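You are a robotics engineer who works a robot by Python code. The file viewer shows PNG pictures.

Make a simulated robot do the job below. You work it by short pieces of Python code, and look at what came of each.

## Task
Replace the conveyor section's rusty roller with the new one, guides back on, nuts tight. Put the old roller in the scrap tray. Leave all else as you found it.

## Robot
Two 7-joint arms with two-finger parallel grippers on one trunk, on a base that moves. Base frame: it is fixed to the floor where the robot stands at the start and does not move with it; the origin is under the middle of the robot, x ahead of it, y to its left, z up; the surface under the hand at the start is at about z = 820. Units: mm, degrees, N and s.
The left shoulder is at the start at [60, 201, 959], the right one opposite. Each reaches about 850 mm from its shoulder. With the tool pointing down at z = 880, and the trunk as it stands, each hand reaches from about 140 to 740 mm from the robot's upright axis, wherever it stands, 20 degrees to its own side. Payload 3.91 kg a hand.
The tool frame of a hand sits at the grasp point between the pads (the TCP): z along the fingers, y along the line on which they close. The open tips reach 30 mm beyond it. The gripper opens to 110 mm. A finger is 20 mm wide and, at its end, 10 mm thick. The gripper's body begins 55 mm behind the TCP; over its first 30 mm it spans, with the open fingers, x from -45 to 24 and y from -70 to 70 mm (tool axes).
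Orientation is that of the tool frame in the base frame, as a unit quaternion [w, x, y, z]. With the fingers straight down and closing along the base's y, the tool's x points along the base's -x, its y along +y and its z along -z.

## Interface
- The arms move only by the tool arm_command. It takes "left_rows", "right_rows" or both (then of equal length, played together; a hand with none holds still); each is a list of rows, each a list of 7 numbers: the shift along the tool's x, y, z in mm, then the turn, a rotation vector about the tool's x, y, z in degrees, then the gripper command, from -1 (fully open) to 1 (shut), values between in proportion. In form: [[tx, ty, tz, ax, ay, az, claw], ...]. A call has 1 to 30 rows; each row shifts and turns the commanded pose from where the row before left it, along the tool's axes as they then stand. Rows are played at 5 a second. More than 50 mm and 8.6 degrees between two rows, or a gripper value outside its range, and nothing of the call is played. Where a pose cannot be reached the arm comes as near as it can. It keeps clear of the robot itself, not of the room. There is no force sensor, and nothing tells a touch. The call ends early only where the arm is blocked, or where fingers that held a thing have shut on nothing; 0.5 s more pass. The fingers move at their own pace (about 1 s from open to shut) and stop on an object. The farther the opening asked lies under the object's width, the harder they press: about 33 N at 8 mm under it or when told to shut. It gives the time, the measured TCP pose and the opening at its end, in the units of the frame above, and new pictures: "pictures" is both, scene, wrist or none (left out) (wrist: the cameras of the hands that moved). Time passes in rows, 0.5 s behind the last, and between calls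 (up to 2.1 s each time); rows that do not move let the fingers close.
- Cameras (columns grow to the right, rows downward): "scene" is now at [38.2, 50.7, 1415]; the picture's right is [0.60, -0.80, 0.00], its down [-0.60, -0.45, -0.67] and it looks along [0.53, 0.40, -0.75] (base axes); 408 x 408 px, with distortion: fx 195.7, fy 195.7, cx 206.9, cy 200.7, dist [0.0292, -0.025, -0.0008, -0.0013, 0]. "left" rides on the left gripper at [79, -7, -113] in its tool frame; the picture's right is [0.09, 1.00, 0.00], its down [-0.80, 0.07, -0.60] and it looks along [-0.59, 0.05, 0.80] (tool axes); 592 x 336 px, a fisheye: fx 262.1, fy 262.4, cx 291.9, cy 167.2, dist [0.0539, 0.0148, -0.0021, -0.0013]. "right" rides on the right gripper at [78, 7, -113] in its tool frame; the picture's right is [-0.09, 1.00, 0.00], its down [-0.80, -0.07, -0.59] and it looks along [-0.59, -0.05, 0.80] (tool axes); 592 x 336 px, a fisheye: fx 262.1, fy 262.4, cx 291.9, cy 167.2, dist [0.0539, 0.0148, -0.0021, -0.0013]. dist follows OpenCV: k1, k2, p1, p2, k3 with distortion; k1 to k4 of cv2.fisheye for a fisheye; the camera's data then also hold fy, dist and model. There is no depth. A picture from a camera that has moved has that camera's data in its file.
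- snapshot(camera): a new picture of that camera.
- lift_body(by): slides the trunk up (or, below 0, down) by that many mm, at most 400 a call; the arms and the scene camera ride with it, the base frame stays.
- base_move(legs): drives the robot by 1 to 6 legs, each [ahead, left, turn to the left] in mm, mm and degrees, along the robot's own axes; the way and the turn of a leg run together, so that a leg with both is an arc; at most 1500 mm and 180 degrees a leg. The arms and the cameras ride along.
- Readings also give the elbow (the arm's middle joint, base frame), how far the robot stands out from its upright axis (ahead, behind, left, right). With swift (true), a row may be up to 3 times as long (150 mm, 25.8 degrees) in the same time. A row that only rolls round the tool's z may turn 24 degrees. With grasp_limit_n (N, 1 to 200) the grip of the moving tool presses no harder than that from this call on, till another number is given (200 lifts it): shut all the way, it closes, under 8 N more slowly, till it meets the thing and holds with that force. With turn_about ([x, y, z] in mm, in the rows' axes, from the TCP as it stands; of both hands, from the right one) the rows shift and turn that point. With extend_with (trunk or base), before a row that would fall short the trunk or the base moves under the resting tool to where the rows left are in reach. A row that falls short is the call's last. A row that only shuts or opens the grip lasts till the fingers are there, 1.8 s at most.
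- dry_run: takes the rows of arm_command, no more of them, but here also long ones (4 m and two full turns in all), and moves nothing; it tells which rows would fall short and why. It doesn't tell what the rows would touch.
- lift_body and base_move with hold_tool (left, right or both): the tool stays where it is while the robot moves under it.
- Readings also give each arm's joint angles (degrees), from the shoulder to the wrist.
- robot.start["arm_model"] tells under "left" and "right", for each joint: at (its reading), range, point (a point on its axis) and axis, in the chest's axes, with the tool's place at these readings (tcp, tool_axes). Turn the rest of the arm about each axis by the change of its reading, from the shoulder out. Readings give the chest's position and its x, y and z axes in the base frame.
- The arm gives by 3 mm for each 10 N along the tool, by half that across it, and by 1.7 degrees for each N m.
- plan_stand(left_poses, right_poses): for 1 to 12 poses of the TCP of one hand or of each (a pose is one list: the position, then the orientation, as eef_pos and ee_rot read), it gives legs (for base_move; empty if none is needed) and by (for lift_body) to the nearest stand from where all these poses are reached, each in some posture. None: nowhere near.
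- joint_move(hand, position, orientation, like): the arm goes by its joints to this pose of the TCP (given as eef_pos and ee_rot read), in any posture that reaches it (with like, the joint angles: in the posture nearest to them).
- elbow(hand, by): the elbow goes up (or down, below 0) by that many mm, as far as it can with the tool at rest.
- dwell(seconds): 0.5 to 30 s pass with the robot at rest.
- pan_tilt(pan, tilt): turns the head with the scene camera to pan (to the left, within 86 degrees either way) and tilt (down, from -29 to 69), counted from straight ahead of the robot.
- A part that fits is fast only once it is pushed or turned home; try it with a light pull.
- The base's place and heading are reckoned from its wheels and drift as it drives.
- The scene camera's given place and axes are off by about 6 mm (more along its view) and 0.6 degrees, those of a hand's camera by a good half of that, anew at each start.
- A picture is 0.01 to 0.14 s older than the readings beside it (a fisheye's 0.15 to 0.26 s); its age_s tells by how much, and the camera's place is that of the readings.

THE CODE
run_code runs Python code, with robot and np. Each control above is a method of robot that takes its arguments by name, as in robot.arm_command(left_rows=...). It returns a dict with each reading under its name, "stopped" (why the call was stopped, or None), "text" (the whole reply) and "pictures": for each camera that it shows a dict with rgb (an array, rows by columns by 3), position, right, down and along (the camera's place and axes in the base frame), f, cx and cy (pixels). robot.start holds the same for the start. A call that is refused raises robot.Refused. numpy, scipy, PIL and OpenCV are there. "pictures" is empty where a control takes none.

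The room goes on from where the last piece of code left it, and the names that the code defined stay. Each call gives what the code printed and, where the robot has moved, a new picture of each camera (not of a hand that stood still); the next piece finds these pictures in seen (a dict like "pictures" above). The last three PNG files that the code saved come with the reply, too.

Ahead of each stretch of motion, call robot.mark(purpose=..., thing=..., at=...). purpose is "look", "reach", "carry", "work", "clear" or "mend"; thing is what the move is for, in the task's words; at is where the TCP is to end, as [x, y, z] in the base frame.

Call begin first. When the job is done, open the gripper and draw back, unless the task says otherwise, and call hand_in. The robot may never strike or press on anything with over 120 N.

Request:
begin()

```text
The code runs in /workdir/runs/start0.
t: 0.0
left_eef_pos: [323.2, 452.4, 1012.2]
left_ee_rot: [-0.001, 0.0, 1.0, 0.0]
left_width: 110.0
left_joint angles: [27.6, -2.2, -1.3, 93.6, -17.8, 79.0, -26.9]
left_elbow: [48.9, 311.5, 1277.2]
right_eef_pos: [444.6, 24.9, 1028.2]
right_ee_rot: [0.001, 0.0, 1.0, -0.001]
right_width: 109.5
right_joint angles: [-42.7, 35.0, -6.8, 72.9, -12.1, 84.6, 39.2]
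right_elbow: [204.1, -172.8, 1264.2]
trunk travel left (down, up): [-403.0, 187.0]
robot x, y, heading: [3.4, 0.3, 0.1]
stands out: [498.0, 287.0, 522.0, 298.0]
chest position: [1.5, 0.6, 958.2]
chest axes: [[1.0, 0.0, -0.0014], [0.0, 1.0, -0.001], [0.0014, 0.001, 1.0]]
head pan, tilt: [36.6, 48.2]
at 0 s; pictures: scene, right, left
```

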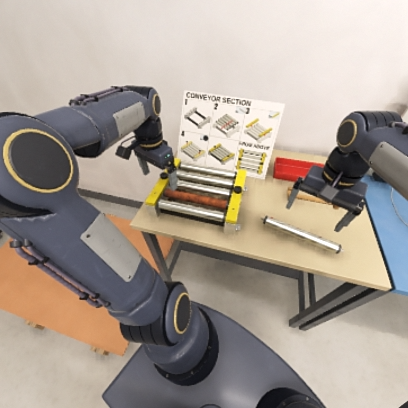

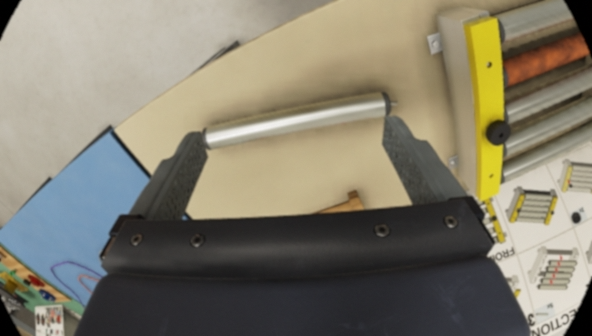

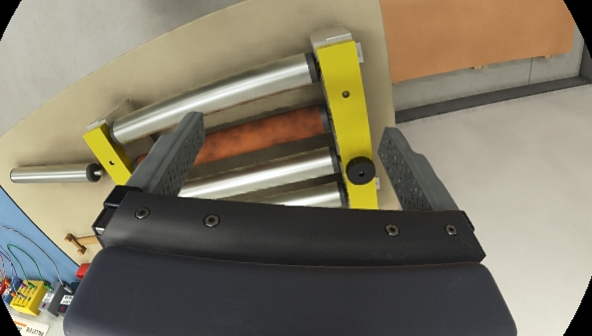

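```python
from PIL import Image
import cv2
S=robot.start
print(S.keys())
for k,p in S['pictures'].items():
    print(k,{a:b for a,b in p.items() if a!='rgb'})
def save(rgb,name,box=None,s=3):
    im=Image.fromarray(rgb)
    if box: im=im.crop(box)
    im=im.resize((int(im.width*s),int(im.height*s)),Image.BICUBIC); im.save(name)
sc=S['pictures']['scene']['rgb']
save(sc,'a.png',(120,80,408,300),4)
save(sc,'b.png',(170,80,295,190),9)
print(S['arm_model'])
```

```text
dict_keys(['stopped', 'text', 't', 'left_eef_pos', 'left_ee_rot', 'left_width', 'left_joint angles', 'left_elbow', 'right_eef_pos', 'right_ee_rot', 'right_width', 'right_joint angles', 'right_elbow', 'trunk travel left (down, up)', 'robot x, y, heading', 'stands out', 'chest position', 'chest axes', 'head pan, tilt', 'pictures', 'arm_model'])
scene {'position': array([  38.2,   50.7, 1415. ]), 'right': array([ 0.5964, -0.8027,  0.    ]), 'down': array([-0.5993, -0.4452, -0.6653]), 'along': array([ 0.534 ,  0.3967, -0.7466]), 'f': 195.7, 'cx': 206.9, 'cy': 200.7, 'fy': 195.7, 'dist': array([ 0.0292, -0.025 , -0.0008, -0.0013,  0.    ]), 'model': 'radial', 'age_s': 0.036}
right {'position': array([ 366.8,   32.7, 1141.2]), 'right': array([ 0.0876,  0.9962, -0.002 ]), 'down': array([ 0.8015, -0.0692,  0.594 ]), 'along': array([ 0.5916, -0.0536, -0.8044]), 'f': 262.1, 'cx': 291.9, 'cy': 167.2, 'fy': 262.4, 'dist': array([ 0.0539,  0.0148, -0.0021, -0.0013]), 'model': 'fisheye', 'age_s': 0.242}
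left {'position': array([ 245.4,  446.2, 1124.3]), 'right': array([-0.0874,  0.9962, -0.0022]), 'down': array([0.8015, 0.0716, 0.5937]), 'along': array([ 0.5916,  0.0501, -0.8046]), 'f': 262.1, 'cx': 291.9, 'cy': 167.2, 'fy': 262.4, 'dist': array([ 0.0539,  0.0148, -0.0021, -0.0013]), 'model': 'fisheye', 'age_s': 0.196}
{'left': {'at': [27.62, -2.16, -1.27, 93.63, -17.85, 79.03, -26.94], 'range': [[-129.0, 129.0], [-84.0, 118.0], [-147.0, 147.0], [2.0, 152.0], [-164.0, 164.0], [-115.0, 115.0], [-172.0, 172.0]], 'point': [[58.9, 145.4, -150.7], [58.7, 200.4, 0.5], [55.2, 233.4, 96.3], [47.0, 310.4, 319.9], [134.4, 354.8, 301.1], [320.1, 449.2, 261.2], [320.3, 449.3, 191.2]], 'axis': [[-0.0013, 0.3419, 0.9397], [-0.4633, 0.8326, -0.3036], [0.0346, -0.3253, -0.945], [-0.4828, 0.8225, -0.3008], [-0.8755, -0.4451, 0.1882], [-0.4531, 0.8915, 0.0002], [-0.0018, -0.0012, 1.0]], 'slides': [False, False, False, False, False, False, False], 'tcp': [320.5, 449.5, 56.2], 'tool_axes': [[-1.0, -0.0001, -0.0018], [-0.0001, 1.0, 0.0012], [0.0018, 0.0012, -1.0]]}, 'right': {'at': [-42.69, 35.01, -6.79, 72.87, -12.14, 84.62, 39.17], 'range': [[-129.0, 129.0], [-84.0, 118.0], [-147.0, 147.0], [2.0, 152.0], [-164.0, 164.0], [-115.0, 115.0], [-172.0, 172.0]], 'point': [[58.9, -147.1, -151.0], [58.7, -202.4, 0.1], [101.3, -193.9, 91.7], [200.8, -174.1, 305.5], [277.9, -111.3, 296.3], [441.7, 22.0, 276.9], [441.9, 22.1, 206.9]], 'axis': [[0.0013, 0.3439, -0.939], [-0.6784, 0.6902, 0.2518], [0.4205, 0.0837, 0.9035], [-0.6024, 0.7703, 0.209], [0.7722, 0.6287, -0.0916], [-0.6314, 0.7754, -0.0004], [0.0019, 0.0011, -1.0]], 'slides': [False, False, False, False, False, False, False], 'tcp': [442.1, 22.3, 71.9], 'tool_axes': [[-1.0, 0.0002, -0.0019], [0.0002, 1.0, 0.001], [0.0019, 0.0011, -1.0]]}}
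at 0 s; pictures: a.png, b.png
```

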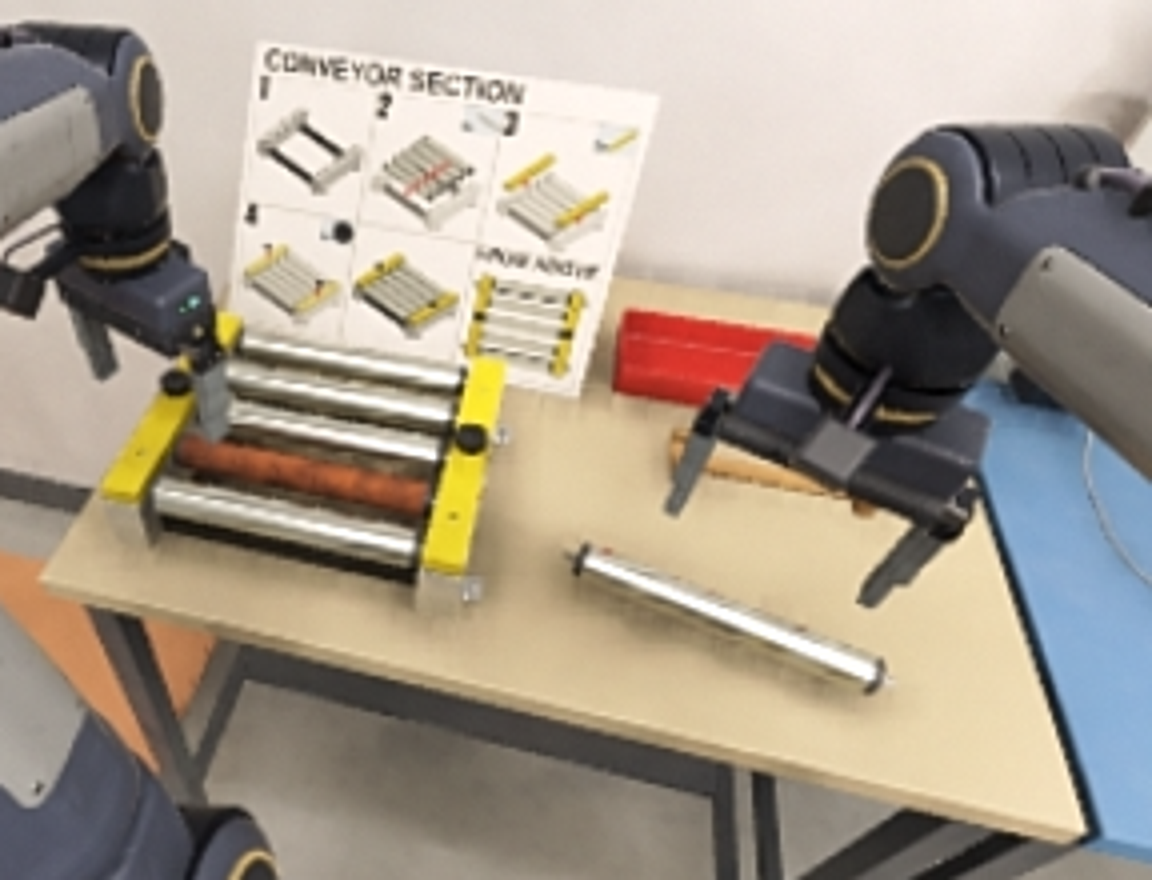

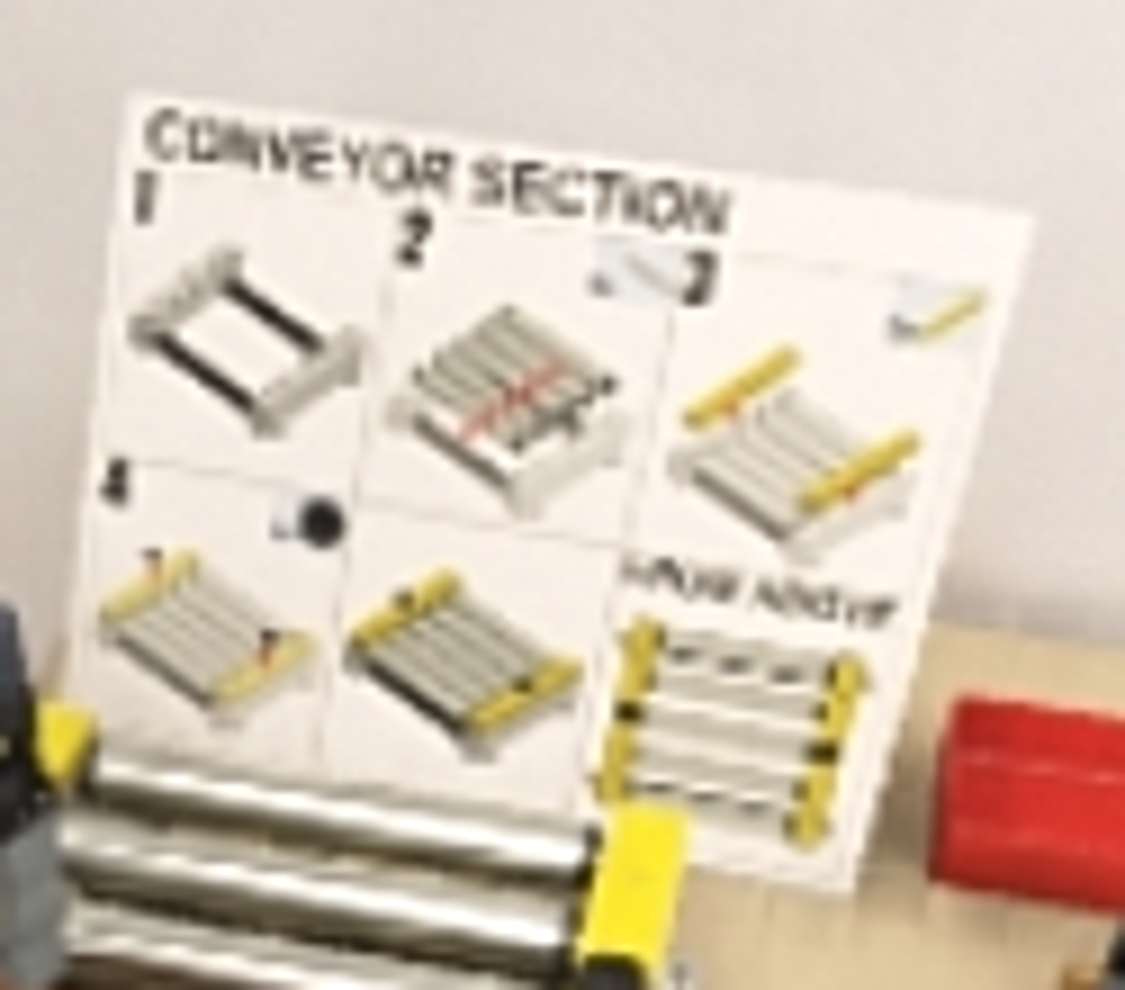

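```python
P0=S['pictures']
save(P0['left']['rgb'],'a.png',None,3)
save(P0['right']['rgb'],'b.png',None,3)
from scipy.spatial.transform import Rotation as Rot
def camR(p): return np.array([p['right'],p['down'],p['along']],float).T
def Kof(p): return np.array([[p['f'],0,p['cx']],[0,p['fy'],p['cy']],[0,0,1.]])
def ray(p,uv):
    uv=np.array(uv,float).reshape(-1,1,2)
    if p['model']=='fisheye': n=cv2.fisheye.undistortPoints(uv,Kof(p),np.array(p['dist'],float))
    else: n=cv2.undistortPoints(uv,Kof(p),np.array(p['dist'],float))
    n=n.reshape(-1,2); d=np.c_[n,np.ones(len(n))]@camR(p).T
    d/=np.linalg.norm(d,axis=1)[:,None]
    return d[0] if len(d)==1 else d
def atz(p,uv,z):
    d=ray(p,uv); o=np.array(p['position'],float)
    return o+d*((z-o[2])/d[...,2])[...,None]
def proj(p,X):
    X=np.array(X,float).reshape(-1,3); c=(X-np.array(p['position']))@camR(p)
    if p['model']=='fisheye':
        r=np.hypot(c[:,0],c[:,1]); th=np.arctan2(r,c[:,2]); k=p['dist']
        td=th*(1+k[0]*th**2+k[1]*th**4+k[2]*th**6+k[3]*th**8)
        uv=np.c_[p['f']*td*c[:,0]/np.maximum(r,1e-9)+p['cx'],p['fy']*td*c[:,1]/np.maximum(r,1e-9)+p['cy']]
    else:
        uv=cv2.projectPoints(c.reshape(-1,1,3),np.zeros(3),np.zeros(3),Kof(p),np.array(p['dist'],float))[0].reshape(-1,2)
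    return uv[0] if len(uv)==1 else uv
def tri(obs):
    A=np.zeros((3,3));b=np.zeros(3);L=[]
    for p,uv in obs:
        d=ray(p,uv);o=np.array(p['position']);M=np.eye(3)-np.outer(d,d);A+=M;b+=M@o;L.append((M,o))
    X=np.linalg.solve(A,b)
    return X,[round(float(np.linalg.norm(M@(X-o))),1) for M,o in L]
np.set_printoptions(precision=2,suppress=True)
save(sc,'c.png',(135,150,265,245),10)
```

```text
at 0 s; pictures: a.png, b.png, c.png
```

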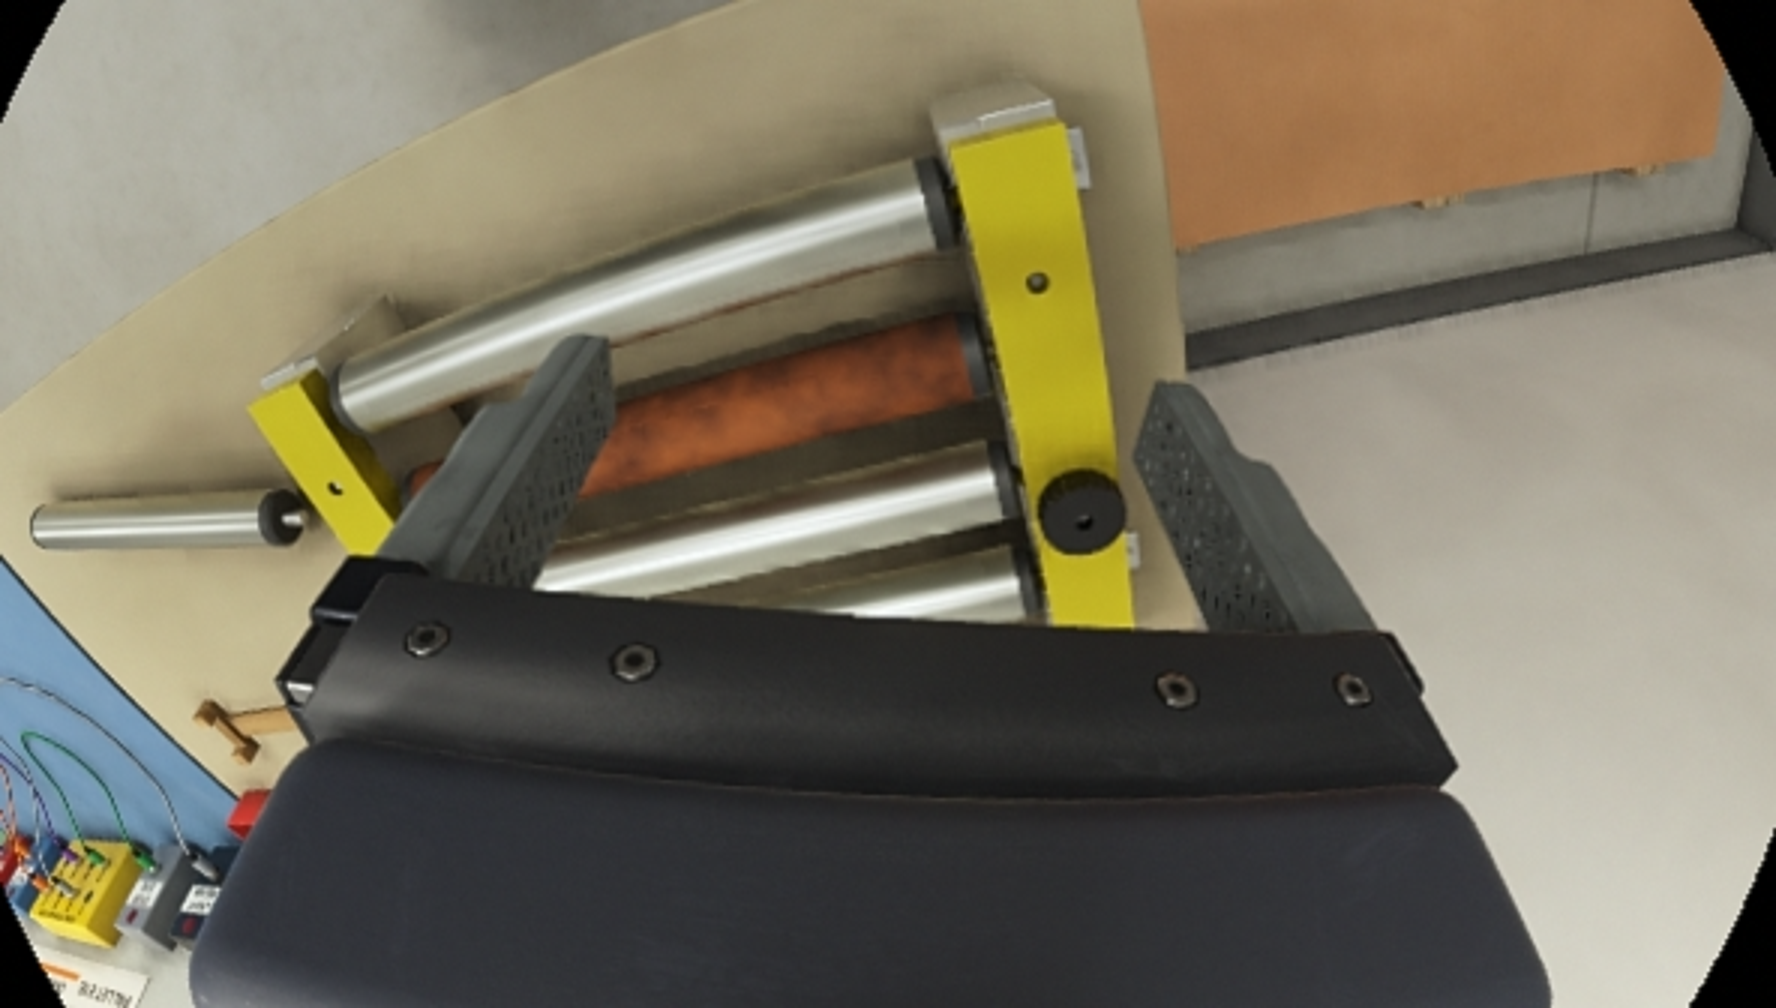

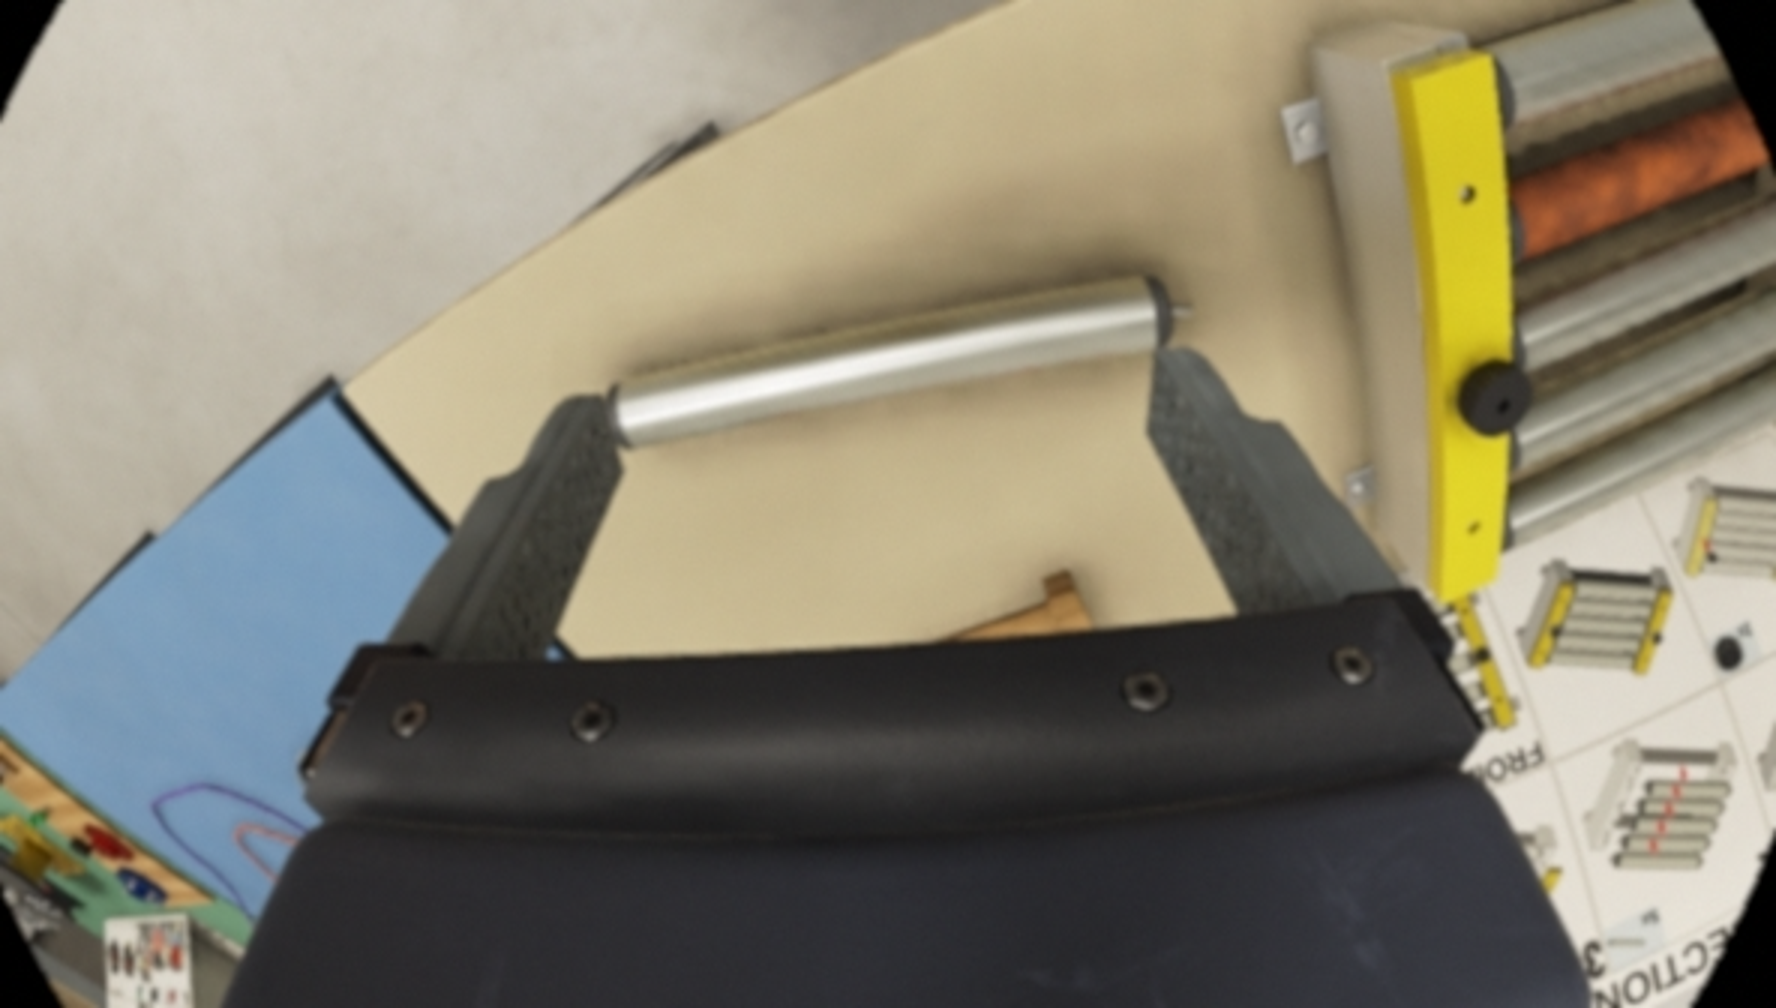

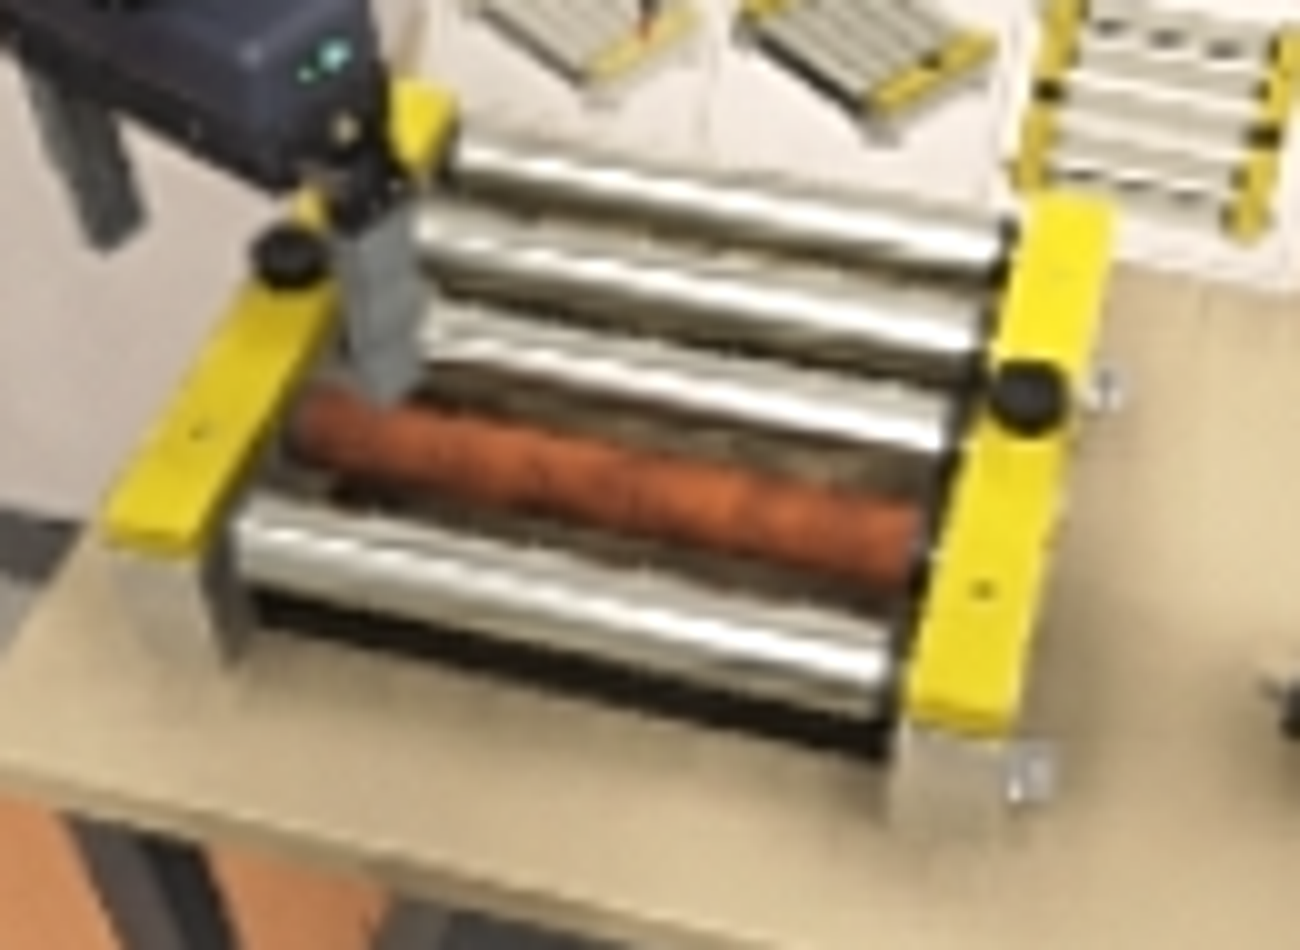

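```python
def E(X,Y,s=3,o=(0,0)): return (X/s-0.5+o[0],Y/s-0.5+o[1])
pS,pL,pR=P0['scene'],P0['left'],P0['right']
C=lambda X,Y:E(X,Y,10,(135,150))
A=lambda X,Y:E(X,Y,4,(120,80))
print('nutL',tri([(pS,C(288,252)),(pL,E(1083,520))]))
print('nutR',tri([(pS,C(1030,393)),(pR,E(1502,403))]))
print('holeL near',tri([(pS,C(201,431)),(pL,E(1037,282))]))
print('holeR near',tri([(pS,C(983,589)),(pL,E(335,488)),(pR,E(1467,193))]))
print('holeR near LR',tri([(pL,E(335,488)),(pR,E(1467,193))]))
print('holeR far',tri([(pS,C(1058,274)),(pR,E(1474,527))]))
print('R near outer corner',tri([(pS,C(1010,712)),(pL,E(247,408)),(pR,E(1409,76))]))
print('R near inner corner',tri([(pS,C(915,700)),(pL,E(299,381)),(pR,E(1492,54))]))
print('L near inner corner',tri([(pS,C(195,535)),(pL,E(950,152))]))
print('L near outer corner',tri([(pS,C(103,522)),(pL,E(1065,124))]))
print('R far outer',tri([(pS,C(1117,203)),(pR,E(1442,600))]))
print('R far inner',tri([(pS,C(1032,195)),(pR,E(1497,580))]))
print('bolt R near',tri([(pS,C(1030,775)),(pR,E(1304,131))]))
print('bolt R far',tri([(pS,C(1103,388)),(pR,E(1358,485))]))
print('new pin tip',tri([(pS,A(565,553)),(pR,E(1192,310)),(pL,E(303,518))]))
for n,uv in dict(t1=(42,580),t2=(1088,838),t3=(975,470),tray1=(612,388),tray2=(625,310),rollerA=(580,560),rollerB=(877,676),sheetR=(580,396),m1=(675,440),m2=(865,510)).items():
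    print(n,atz(pS,A(*uv),820),atz(pS,A(*uv),838))
```

```text
nutL (array([400.59, 529.77, 916.62]), [1.3, 1.3])
nutR (array([502.64, 259.43, 920.53]), [0.2, 0.2])
holeL near (array([323.82, 500.78, 900.36]), [0.5, 0.5])
holeR near (array([429.8 , 235.21, 895.76]), [3.9, 3.4, 1.5])
holeR near LR (array([428.14, 236.88, 894.66]), [1.4, 1.4])
holeR far (array([582.35, 291.9 , 901.66]), [1.5, 1.5])
R near outer corner (array([391.78, 202.02, 895.38]), [3.9, 2.7, 2.1])
R near inner corner (array([379.8 , 232.66, 894.34]), [5.3, 3.4, 4.3])
L near inner corner (array([289.45, 469.85, 895.11]), [1.1, 1.1])
L near outer corner (array([276.61, 502.51, 892.27]), [0.2, 0.2])
R far outer (array([631.59, 293.88, 901.56]), [3.4, 3.4])
R far inner (array([621.8 , 326.73, 899.01]), [1.1, 1.1])
bolt R near (array([422.02, 200.08, 830.13]), [1.7, 1.7])
bolt R far (array([610.52, 274.95, 826.34]), [1.5, 1.5])
new pin tip (array([498.35, 152.23, 837.87]), [4.1, 3.2, 3.6])
t1 [202.45 522.88 820.  ] [197.48 508.59 838.  ]
t2 [ 507.76 -269.66  820.  ] [ 493.56 -259.97  838.  ]
t3 [ 863.64 -138.08  820.  ] [ 838.67 -132.37  838.  ]
tray1 [760.98 214.59 820.  ] [739.11 209.63 838.  ]
tray2 [909.23 263.54 820.  ] [882.88 257.1  838.  ]
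rollerA [516.72 137.33 820.  ] [502.24 134.71 838.  ]
rollerB [ 554.36 -112.74  820.  ] [ 538.75 -107.8   838.  ]
sheetR [726.89 237.88 820.  ] [706.06 232.21 838.  ]
m1 [722.67 125.66 820.  ] [701.97 123.4  838.  ]
m2 [739.4  -60.38 820.  ] [718.19 -57.02 838.  ]
at 0 s; pictures: none, as the robot has not moved
```

```python
th=np.radians(20.8)
def uv_(X): X=np.array(X);return np.array([X[0]*np.cos(th)+X[1]*np.sin(th),-X[0]*np.sin(th)+X[1]*np.cos(th),X[2]])
def xy_(U): return np.array([U[0]*np.cos(th)-U[1]*np.sin(th),U[0]*np.sin(th)+U[1]*np.cos(th),U[2]])
for px in [(103,396),(140,345),(200,303),(230,316),(270,350),(320,400)]:
    print(px,atz(pS,px,800),atz(pS,px,750))
def ortho(p,z,ur,vr,s=1.5,fn=xy_):
    us=np.arange(ur[1],ur[0],-1/s); vs=np.arange(vr[1],vr[0],-1/s)
    V,U=np.meshgrid(vs,us)
    X=fn([U.ravel(),V.ravel(),np.full(U.size,z)]).T
    m=proj(p,X).astype(np.float32).reshape(len(us),len(vs),2)
    im=cv2.remap(p['rgb'],m[...,0],m[...,1],cv2.INTER_CUBIC)
    return im
def grid(im,ur,vr,s,step=100):
    im=im.copy()
    for u in np.arange(np.ceil(ur[0]/step)*step,ur[1],step):
        y=int(round((ur[1]-u)*s)); ov=im.copy(); cv2.line(ov,(0,y),(im.shape[1],y),(0,255,255),1); im=cv2.addWeighted(ov,.4,im,.6,0); cv2.putText(im,str(int(u)),(2,y-2),0,.45,(0,0,255),1)
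    for v in np.arange(np.ceil(vr[0]/step)*step,vr[1],step):
        x=int(round((vr[1]-v)*s)); ov=im.copy(); cv2.line(ov,(x,0),(x,im.shape[0]),(0,255,255),1); im=cv2.addWeighted(ov,.4,im,.6,0); cv2.putText(im,str(int(v)),(x+2,12),0,.45,(0,0,255),1)
    return im
Image.fromarray(grid(ortho(pS,822,(300,1000),(-500,500),1.3),(300,1000),(-500,500),1.3)).save('a.png')
save(sc,'b.png',(260,140,380,220),10)
save(pL['rgb'],'c.png',(0,200,130,336),8)
```

```text
(103, 396) [-128.86  214.54  800.  ] [-142.45  227.86  750.  ]
(140, 345) [-14.84 221.39 800.  ] [-19.15 235.27 750.  ]
(200, 303) [151.64 159.32 800.  ] [160.87 168.15 750.  ]
(230, 316) [175.17  73.04 800.  ] [186.31  74.86 750.  ]
(270, 350) [171.36 -47.09 800.  ] [182.18 -55.05 750.  ]
(320, 400) [ 152.22 -178.23  800.  ] [ 161.49 -196.84  750.  ]
at 0 s; pictures: a.png, b.png, c.png
```

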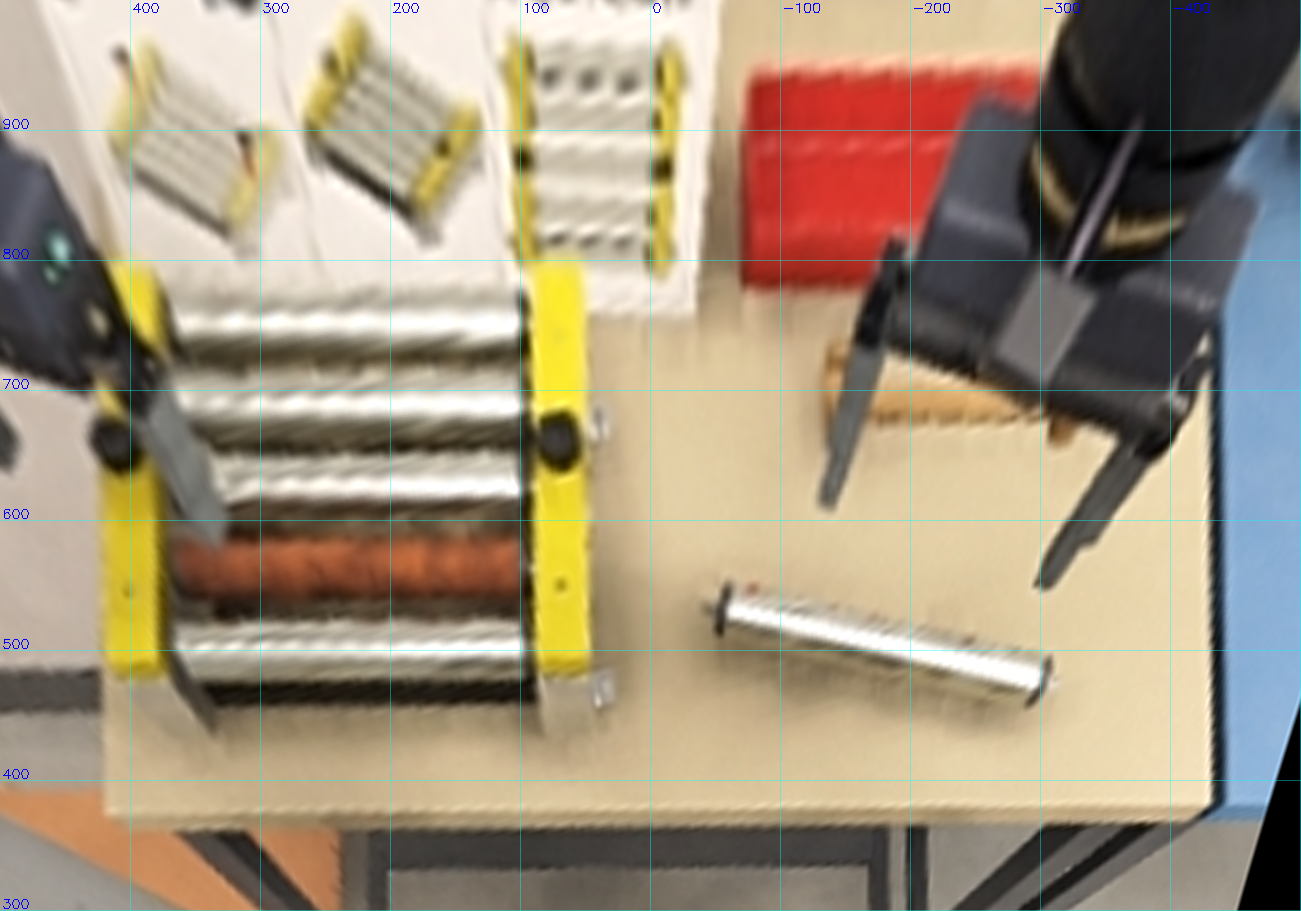

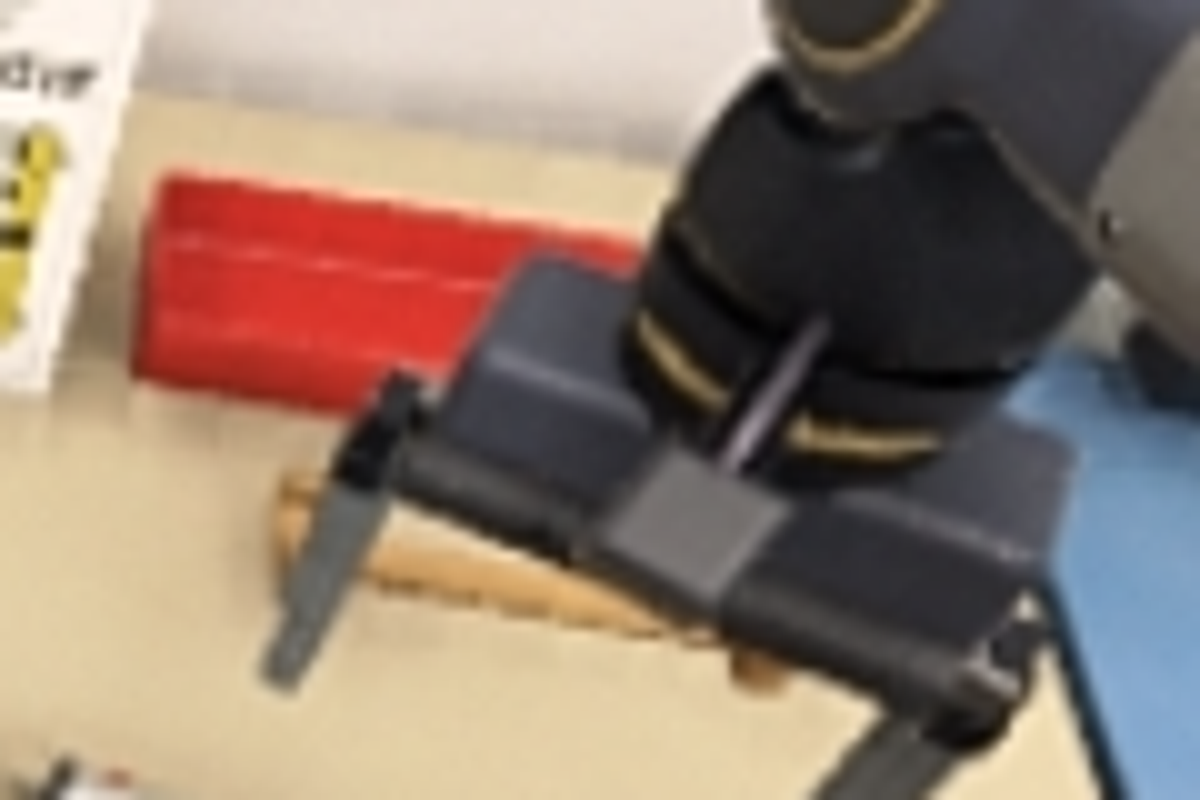

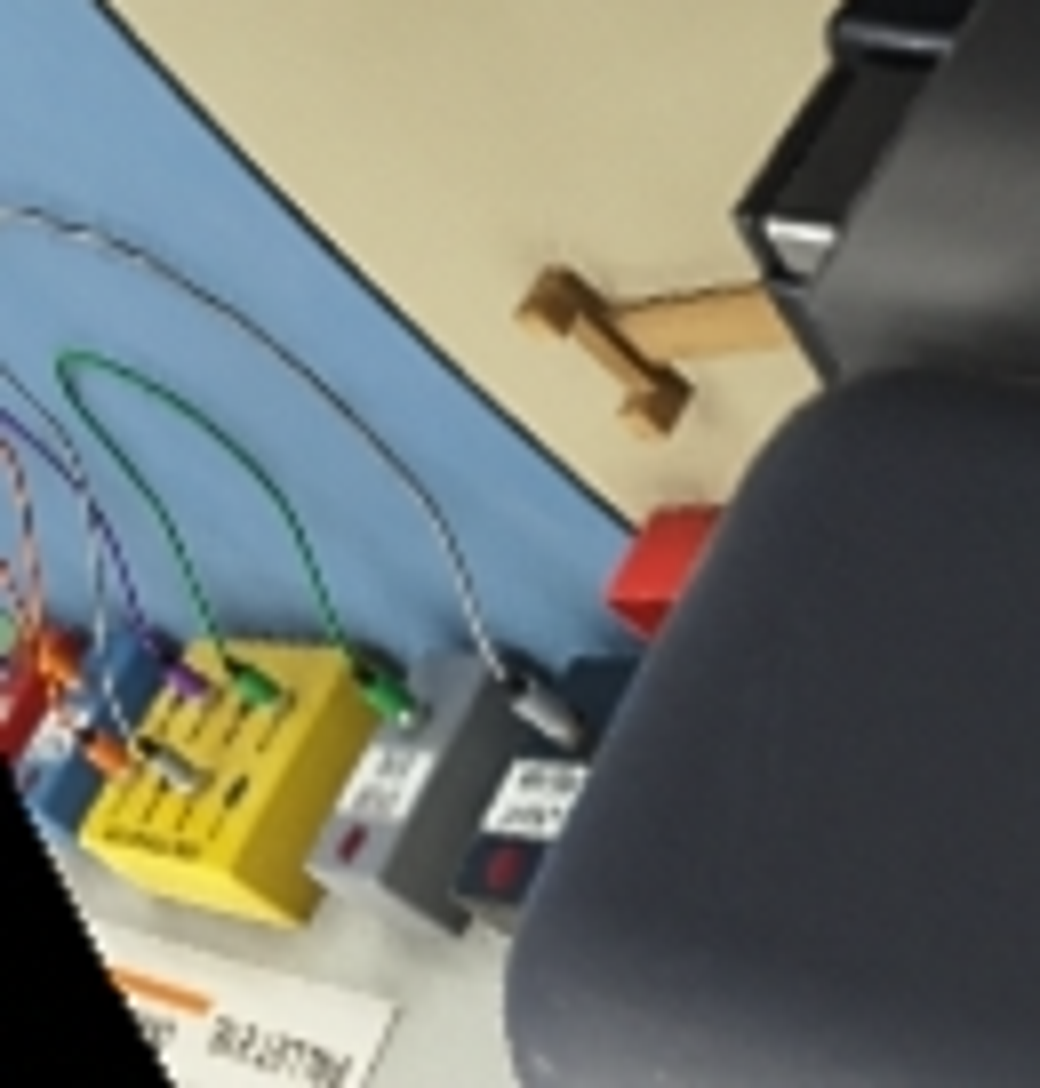

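```python
robot.mark(purpose="reach",thing="conveyor section",at=[240,575,1012])
r=robot.base_move(legs=[[100,19,20.7]])
print(r['text'])
robot.mark(purpose="look",thing="conveyor section and scrap tray",at=list(map(float,r['left_eef_pos'])))
r=robot.pan_tilt(pan=6,tilt=52)
print(r['text'])
last=r
```

```text
t: 1.8
left_eef_pos: [237.7, 574.0, 1012.2]
left_ee_rot: [-0.001, -0.18, 0.984, -0.001]
left_width: 110.0
left_joint angles: [27.6, -2.1, -1.3, 93.6, -17.8, 79.1, -26.9]
left_elbow: [31.2, 345.2, 1278.1]
right_eef_pos: [503.6, 218.5, 1028.2]
right_ee_rot: [-0.001, -0.181, 0.984, -0.002]
right_width: 109.5
right_joint angles: [-42.7, 35.1, -6.8, 72.8, -12.1, 84.7, 39.1]
right_elbow: [344.0, -53.8, 1267.0]
trunk travel left (down, up): [-403.0, 187.0]
robot x, y, heading: [96.5, 38.3, 20.7]
stands out: [498.0, 287.0, 522.0, 298.0]
chest position: [95.8, 39.1, 958.6]
chest axes: [[0.9349, 0.3549, -0.0015], [-0.3549, 0.9349, -0.0011], [0.0011, 0.0016, 1.0]]
head pan, tilt: [36.6, 48.2]
t: 3.2
left_eef_pos: [237.6, 573.8, 1012.4]
left_ee_rot: [-0.001, -0.18, 0.984, -0.001]
left_width: 110.0
left_joint angles: [27.6, -2.1, -1.3, 93.6, -17.8, 79.1, -26.9]
left_elbow: [27.4, 344.8, 1278.7]
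right_eef_pos: [503.4, 218.1, 1028.3]
right_ee_rot: [-0.001, -0.181, 0.984, -0.002]
right_width: 109.5
right_joint angles: [-42.7, 35.1, -6.8, 72.8, -12.1, 84.7, 39.2]
right_elbow: [344.0, -53.8, 1267.0]
trunk travel left (down, up): [-403.0, 187.0]
robot x, y, heading: [96.5, 38.2, 20.7]
stands out: [498.0, 287.0, 522.0, 298.0]
chest position: [95.7, 38.9, 958.7]
chest axes: [[0.935, 0.3546, -0.0014], [-0.3546, 0.935, -0.001], [0.0009, 0.0014, 1.0]]
head pan, tilt: [6.0, 52.0]
at 3 s; pictures: scene, right, left
```

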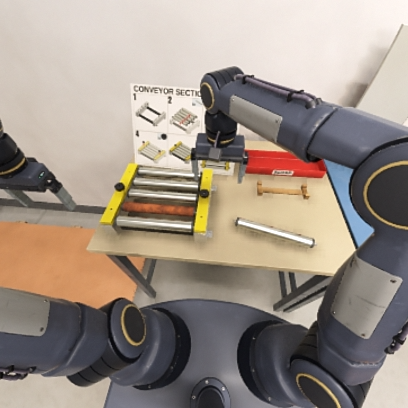

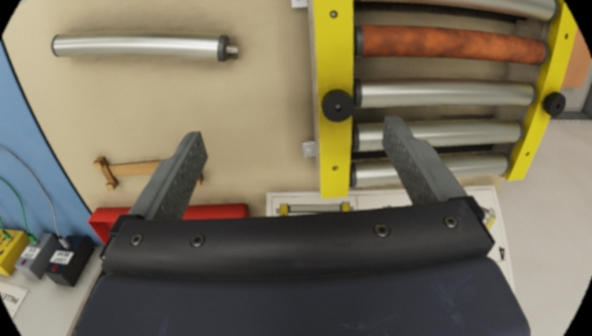

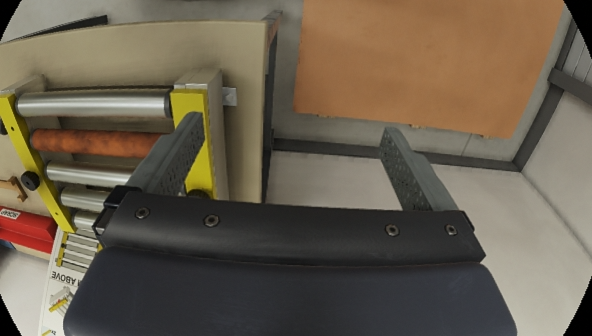

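```python
P1=dict(seen)
save(P1['left']['rgb'],'a.png',(0,30,300,300),5)
save(P1['right']['rgb'],'b.png',None,3)
save(P1['scene']['rgb'],'c.png',(80,130,360,280),6)
for k,p in P1.items():
    print(k,{a:b for a,b in p.items() if a in('position','right','down','along')})
```

```text
scene {'position': array([ 138.5,   64.5, 1409.7]), 'right': array([ 0.45, -0.89,  0.  ]), 'down': array([-0.7 , -0.36, -0.61]), 'along': array([ 0.55,  0.28, -0.79])}
right {'position': array([ 426.5,  198.5, 1141.2]), 'right': array([-0.27,  0.96, -0.  ]), 'down': array([0.77, 0.22, 0.59]), 'along': array([ 0.57,  0.16, -0.81])}
left {'position': array([ 165.2,  540.9, 1124.1]), 'right': array([-0.44,  0.9 , -0.  ]), 'down': array([0.72, 0.35, 0.59]), 'along': array([ 0.53,  0.26, -0.81])}
at 3 s; pictures: a.png, b.png, c.png
```

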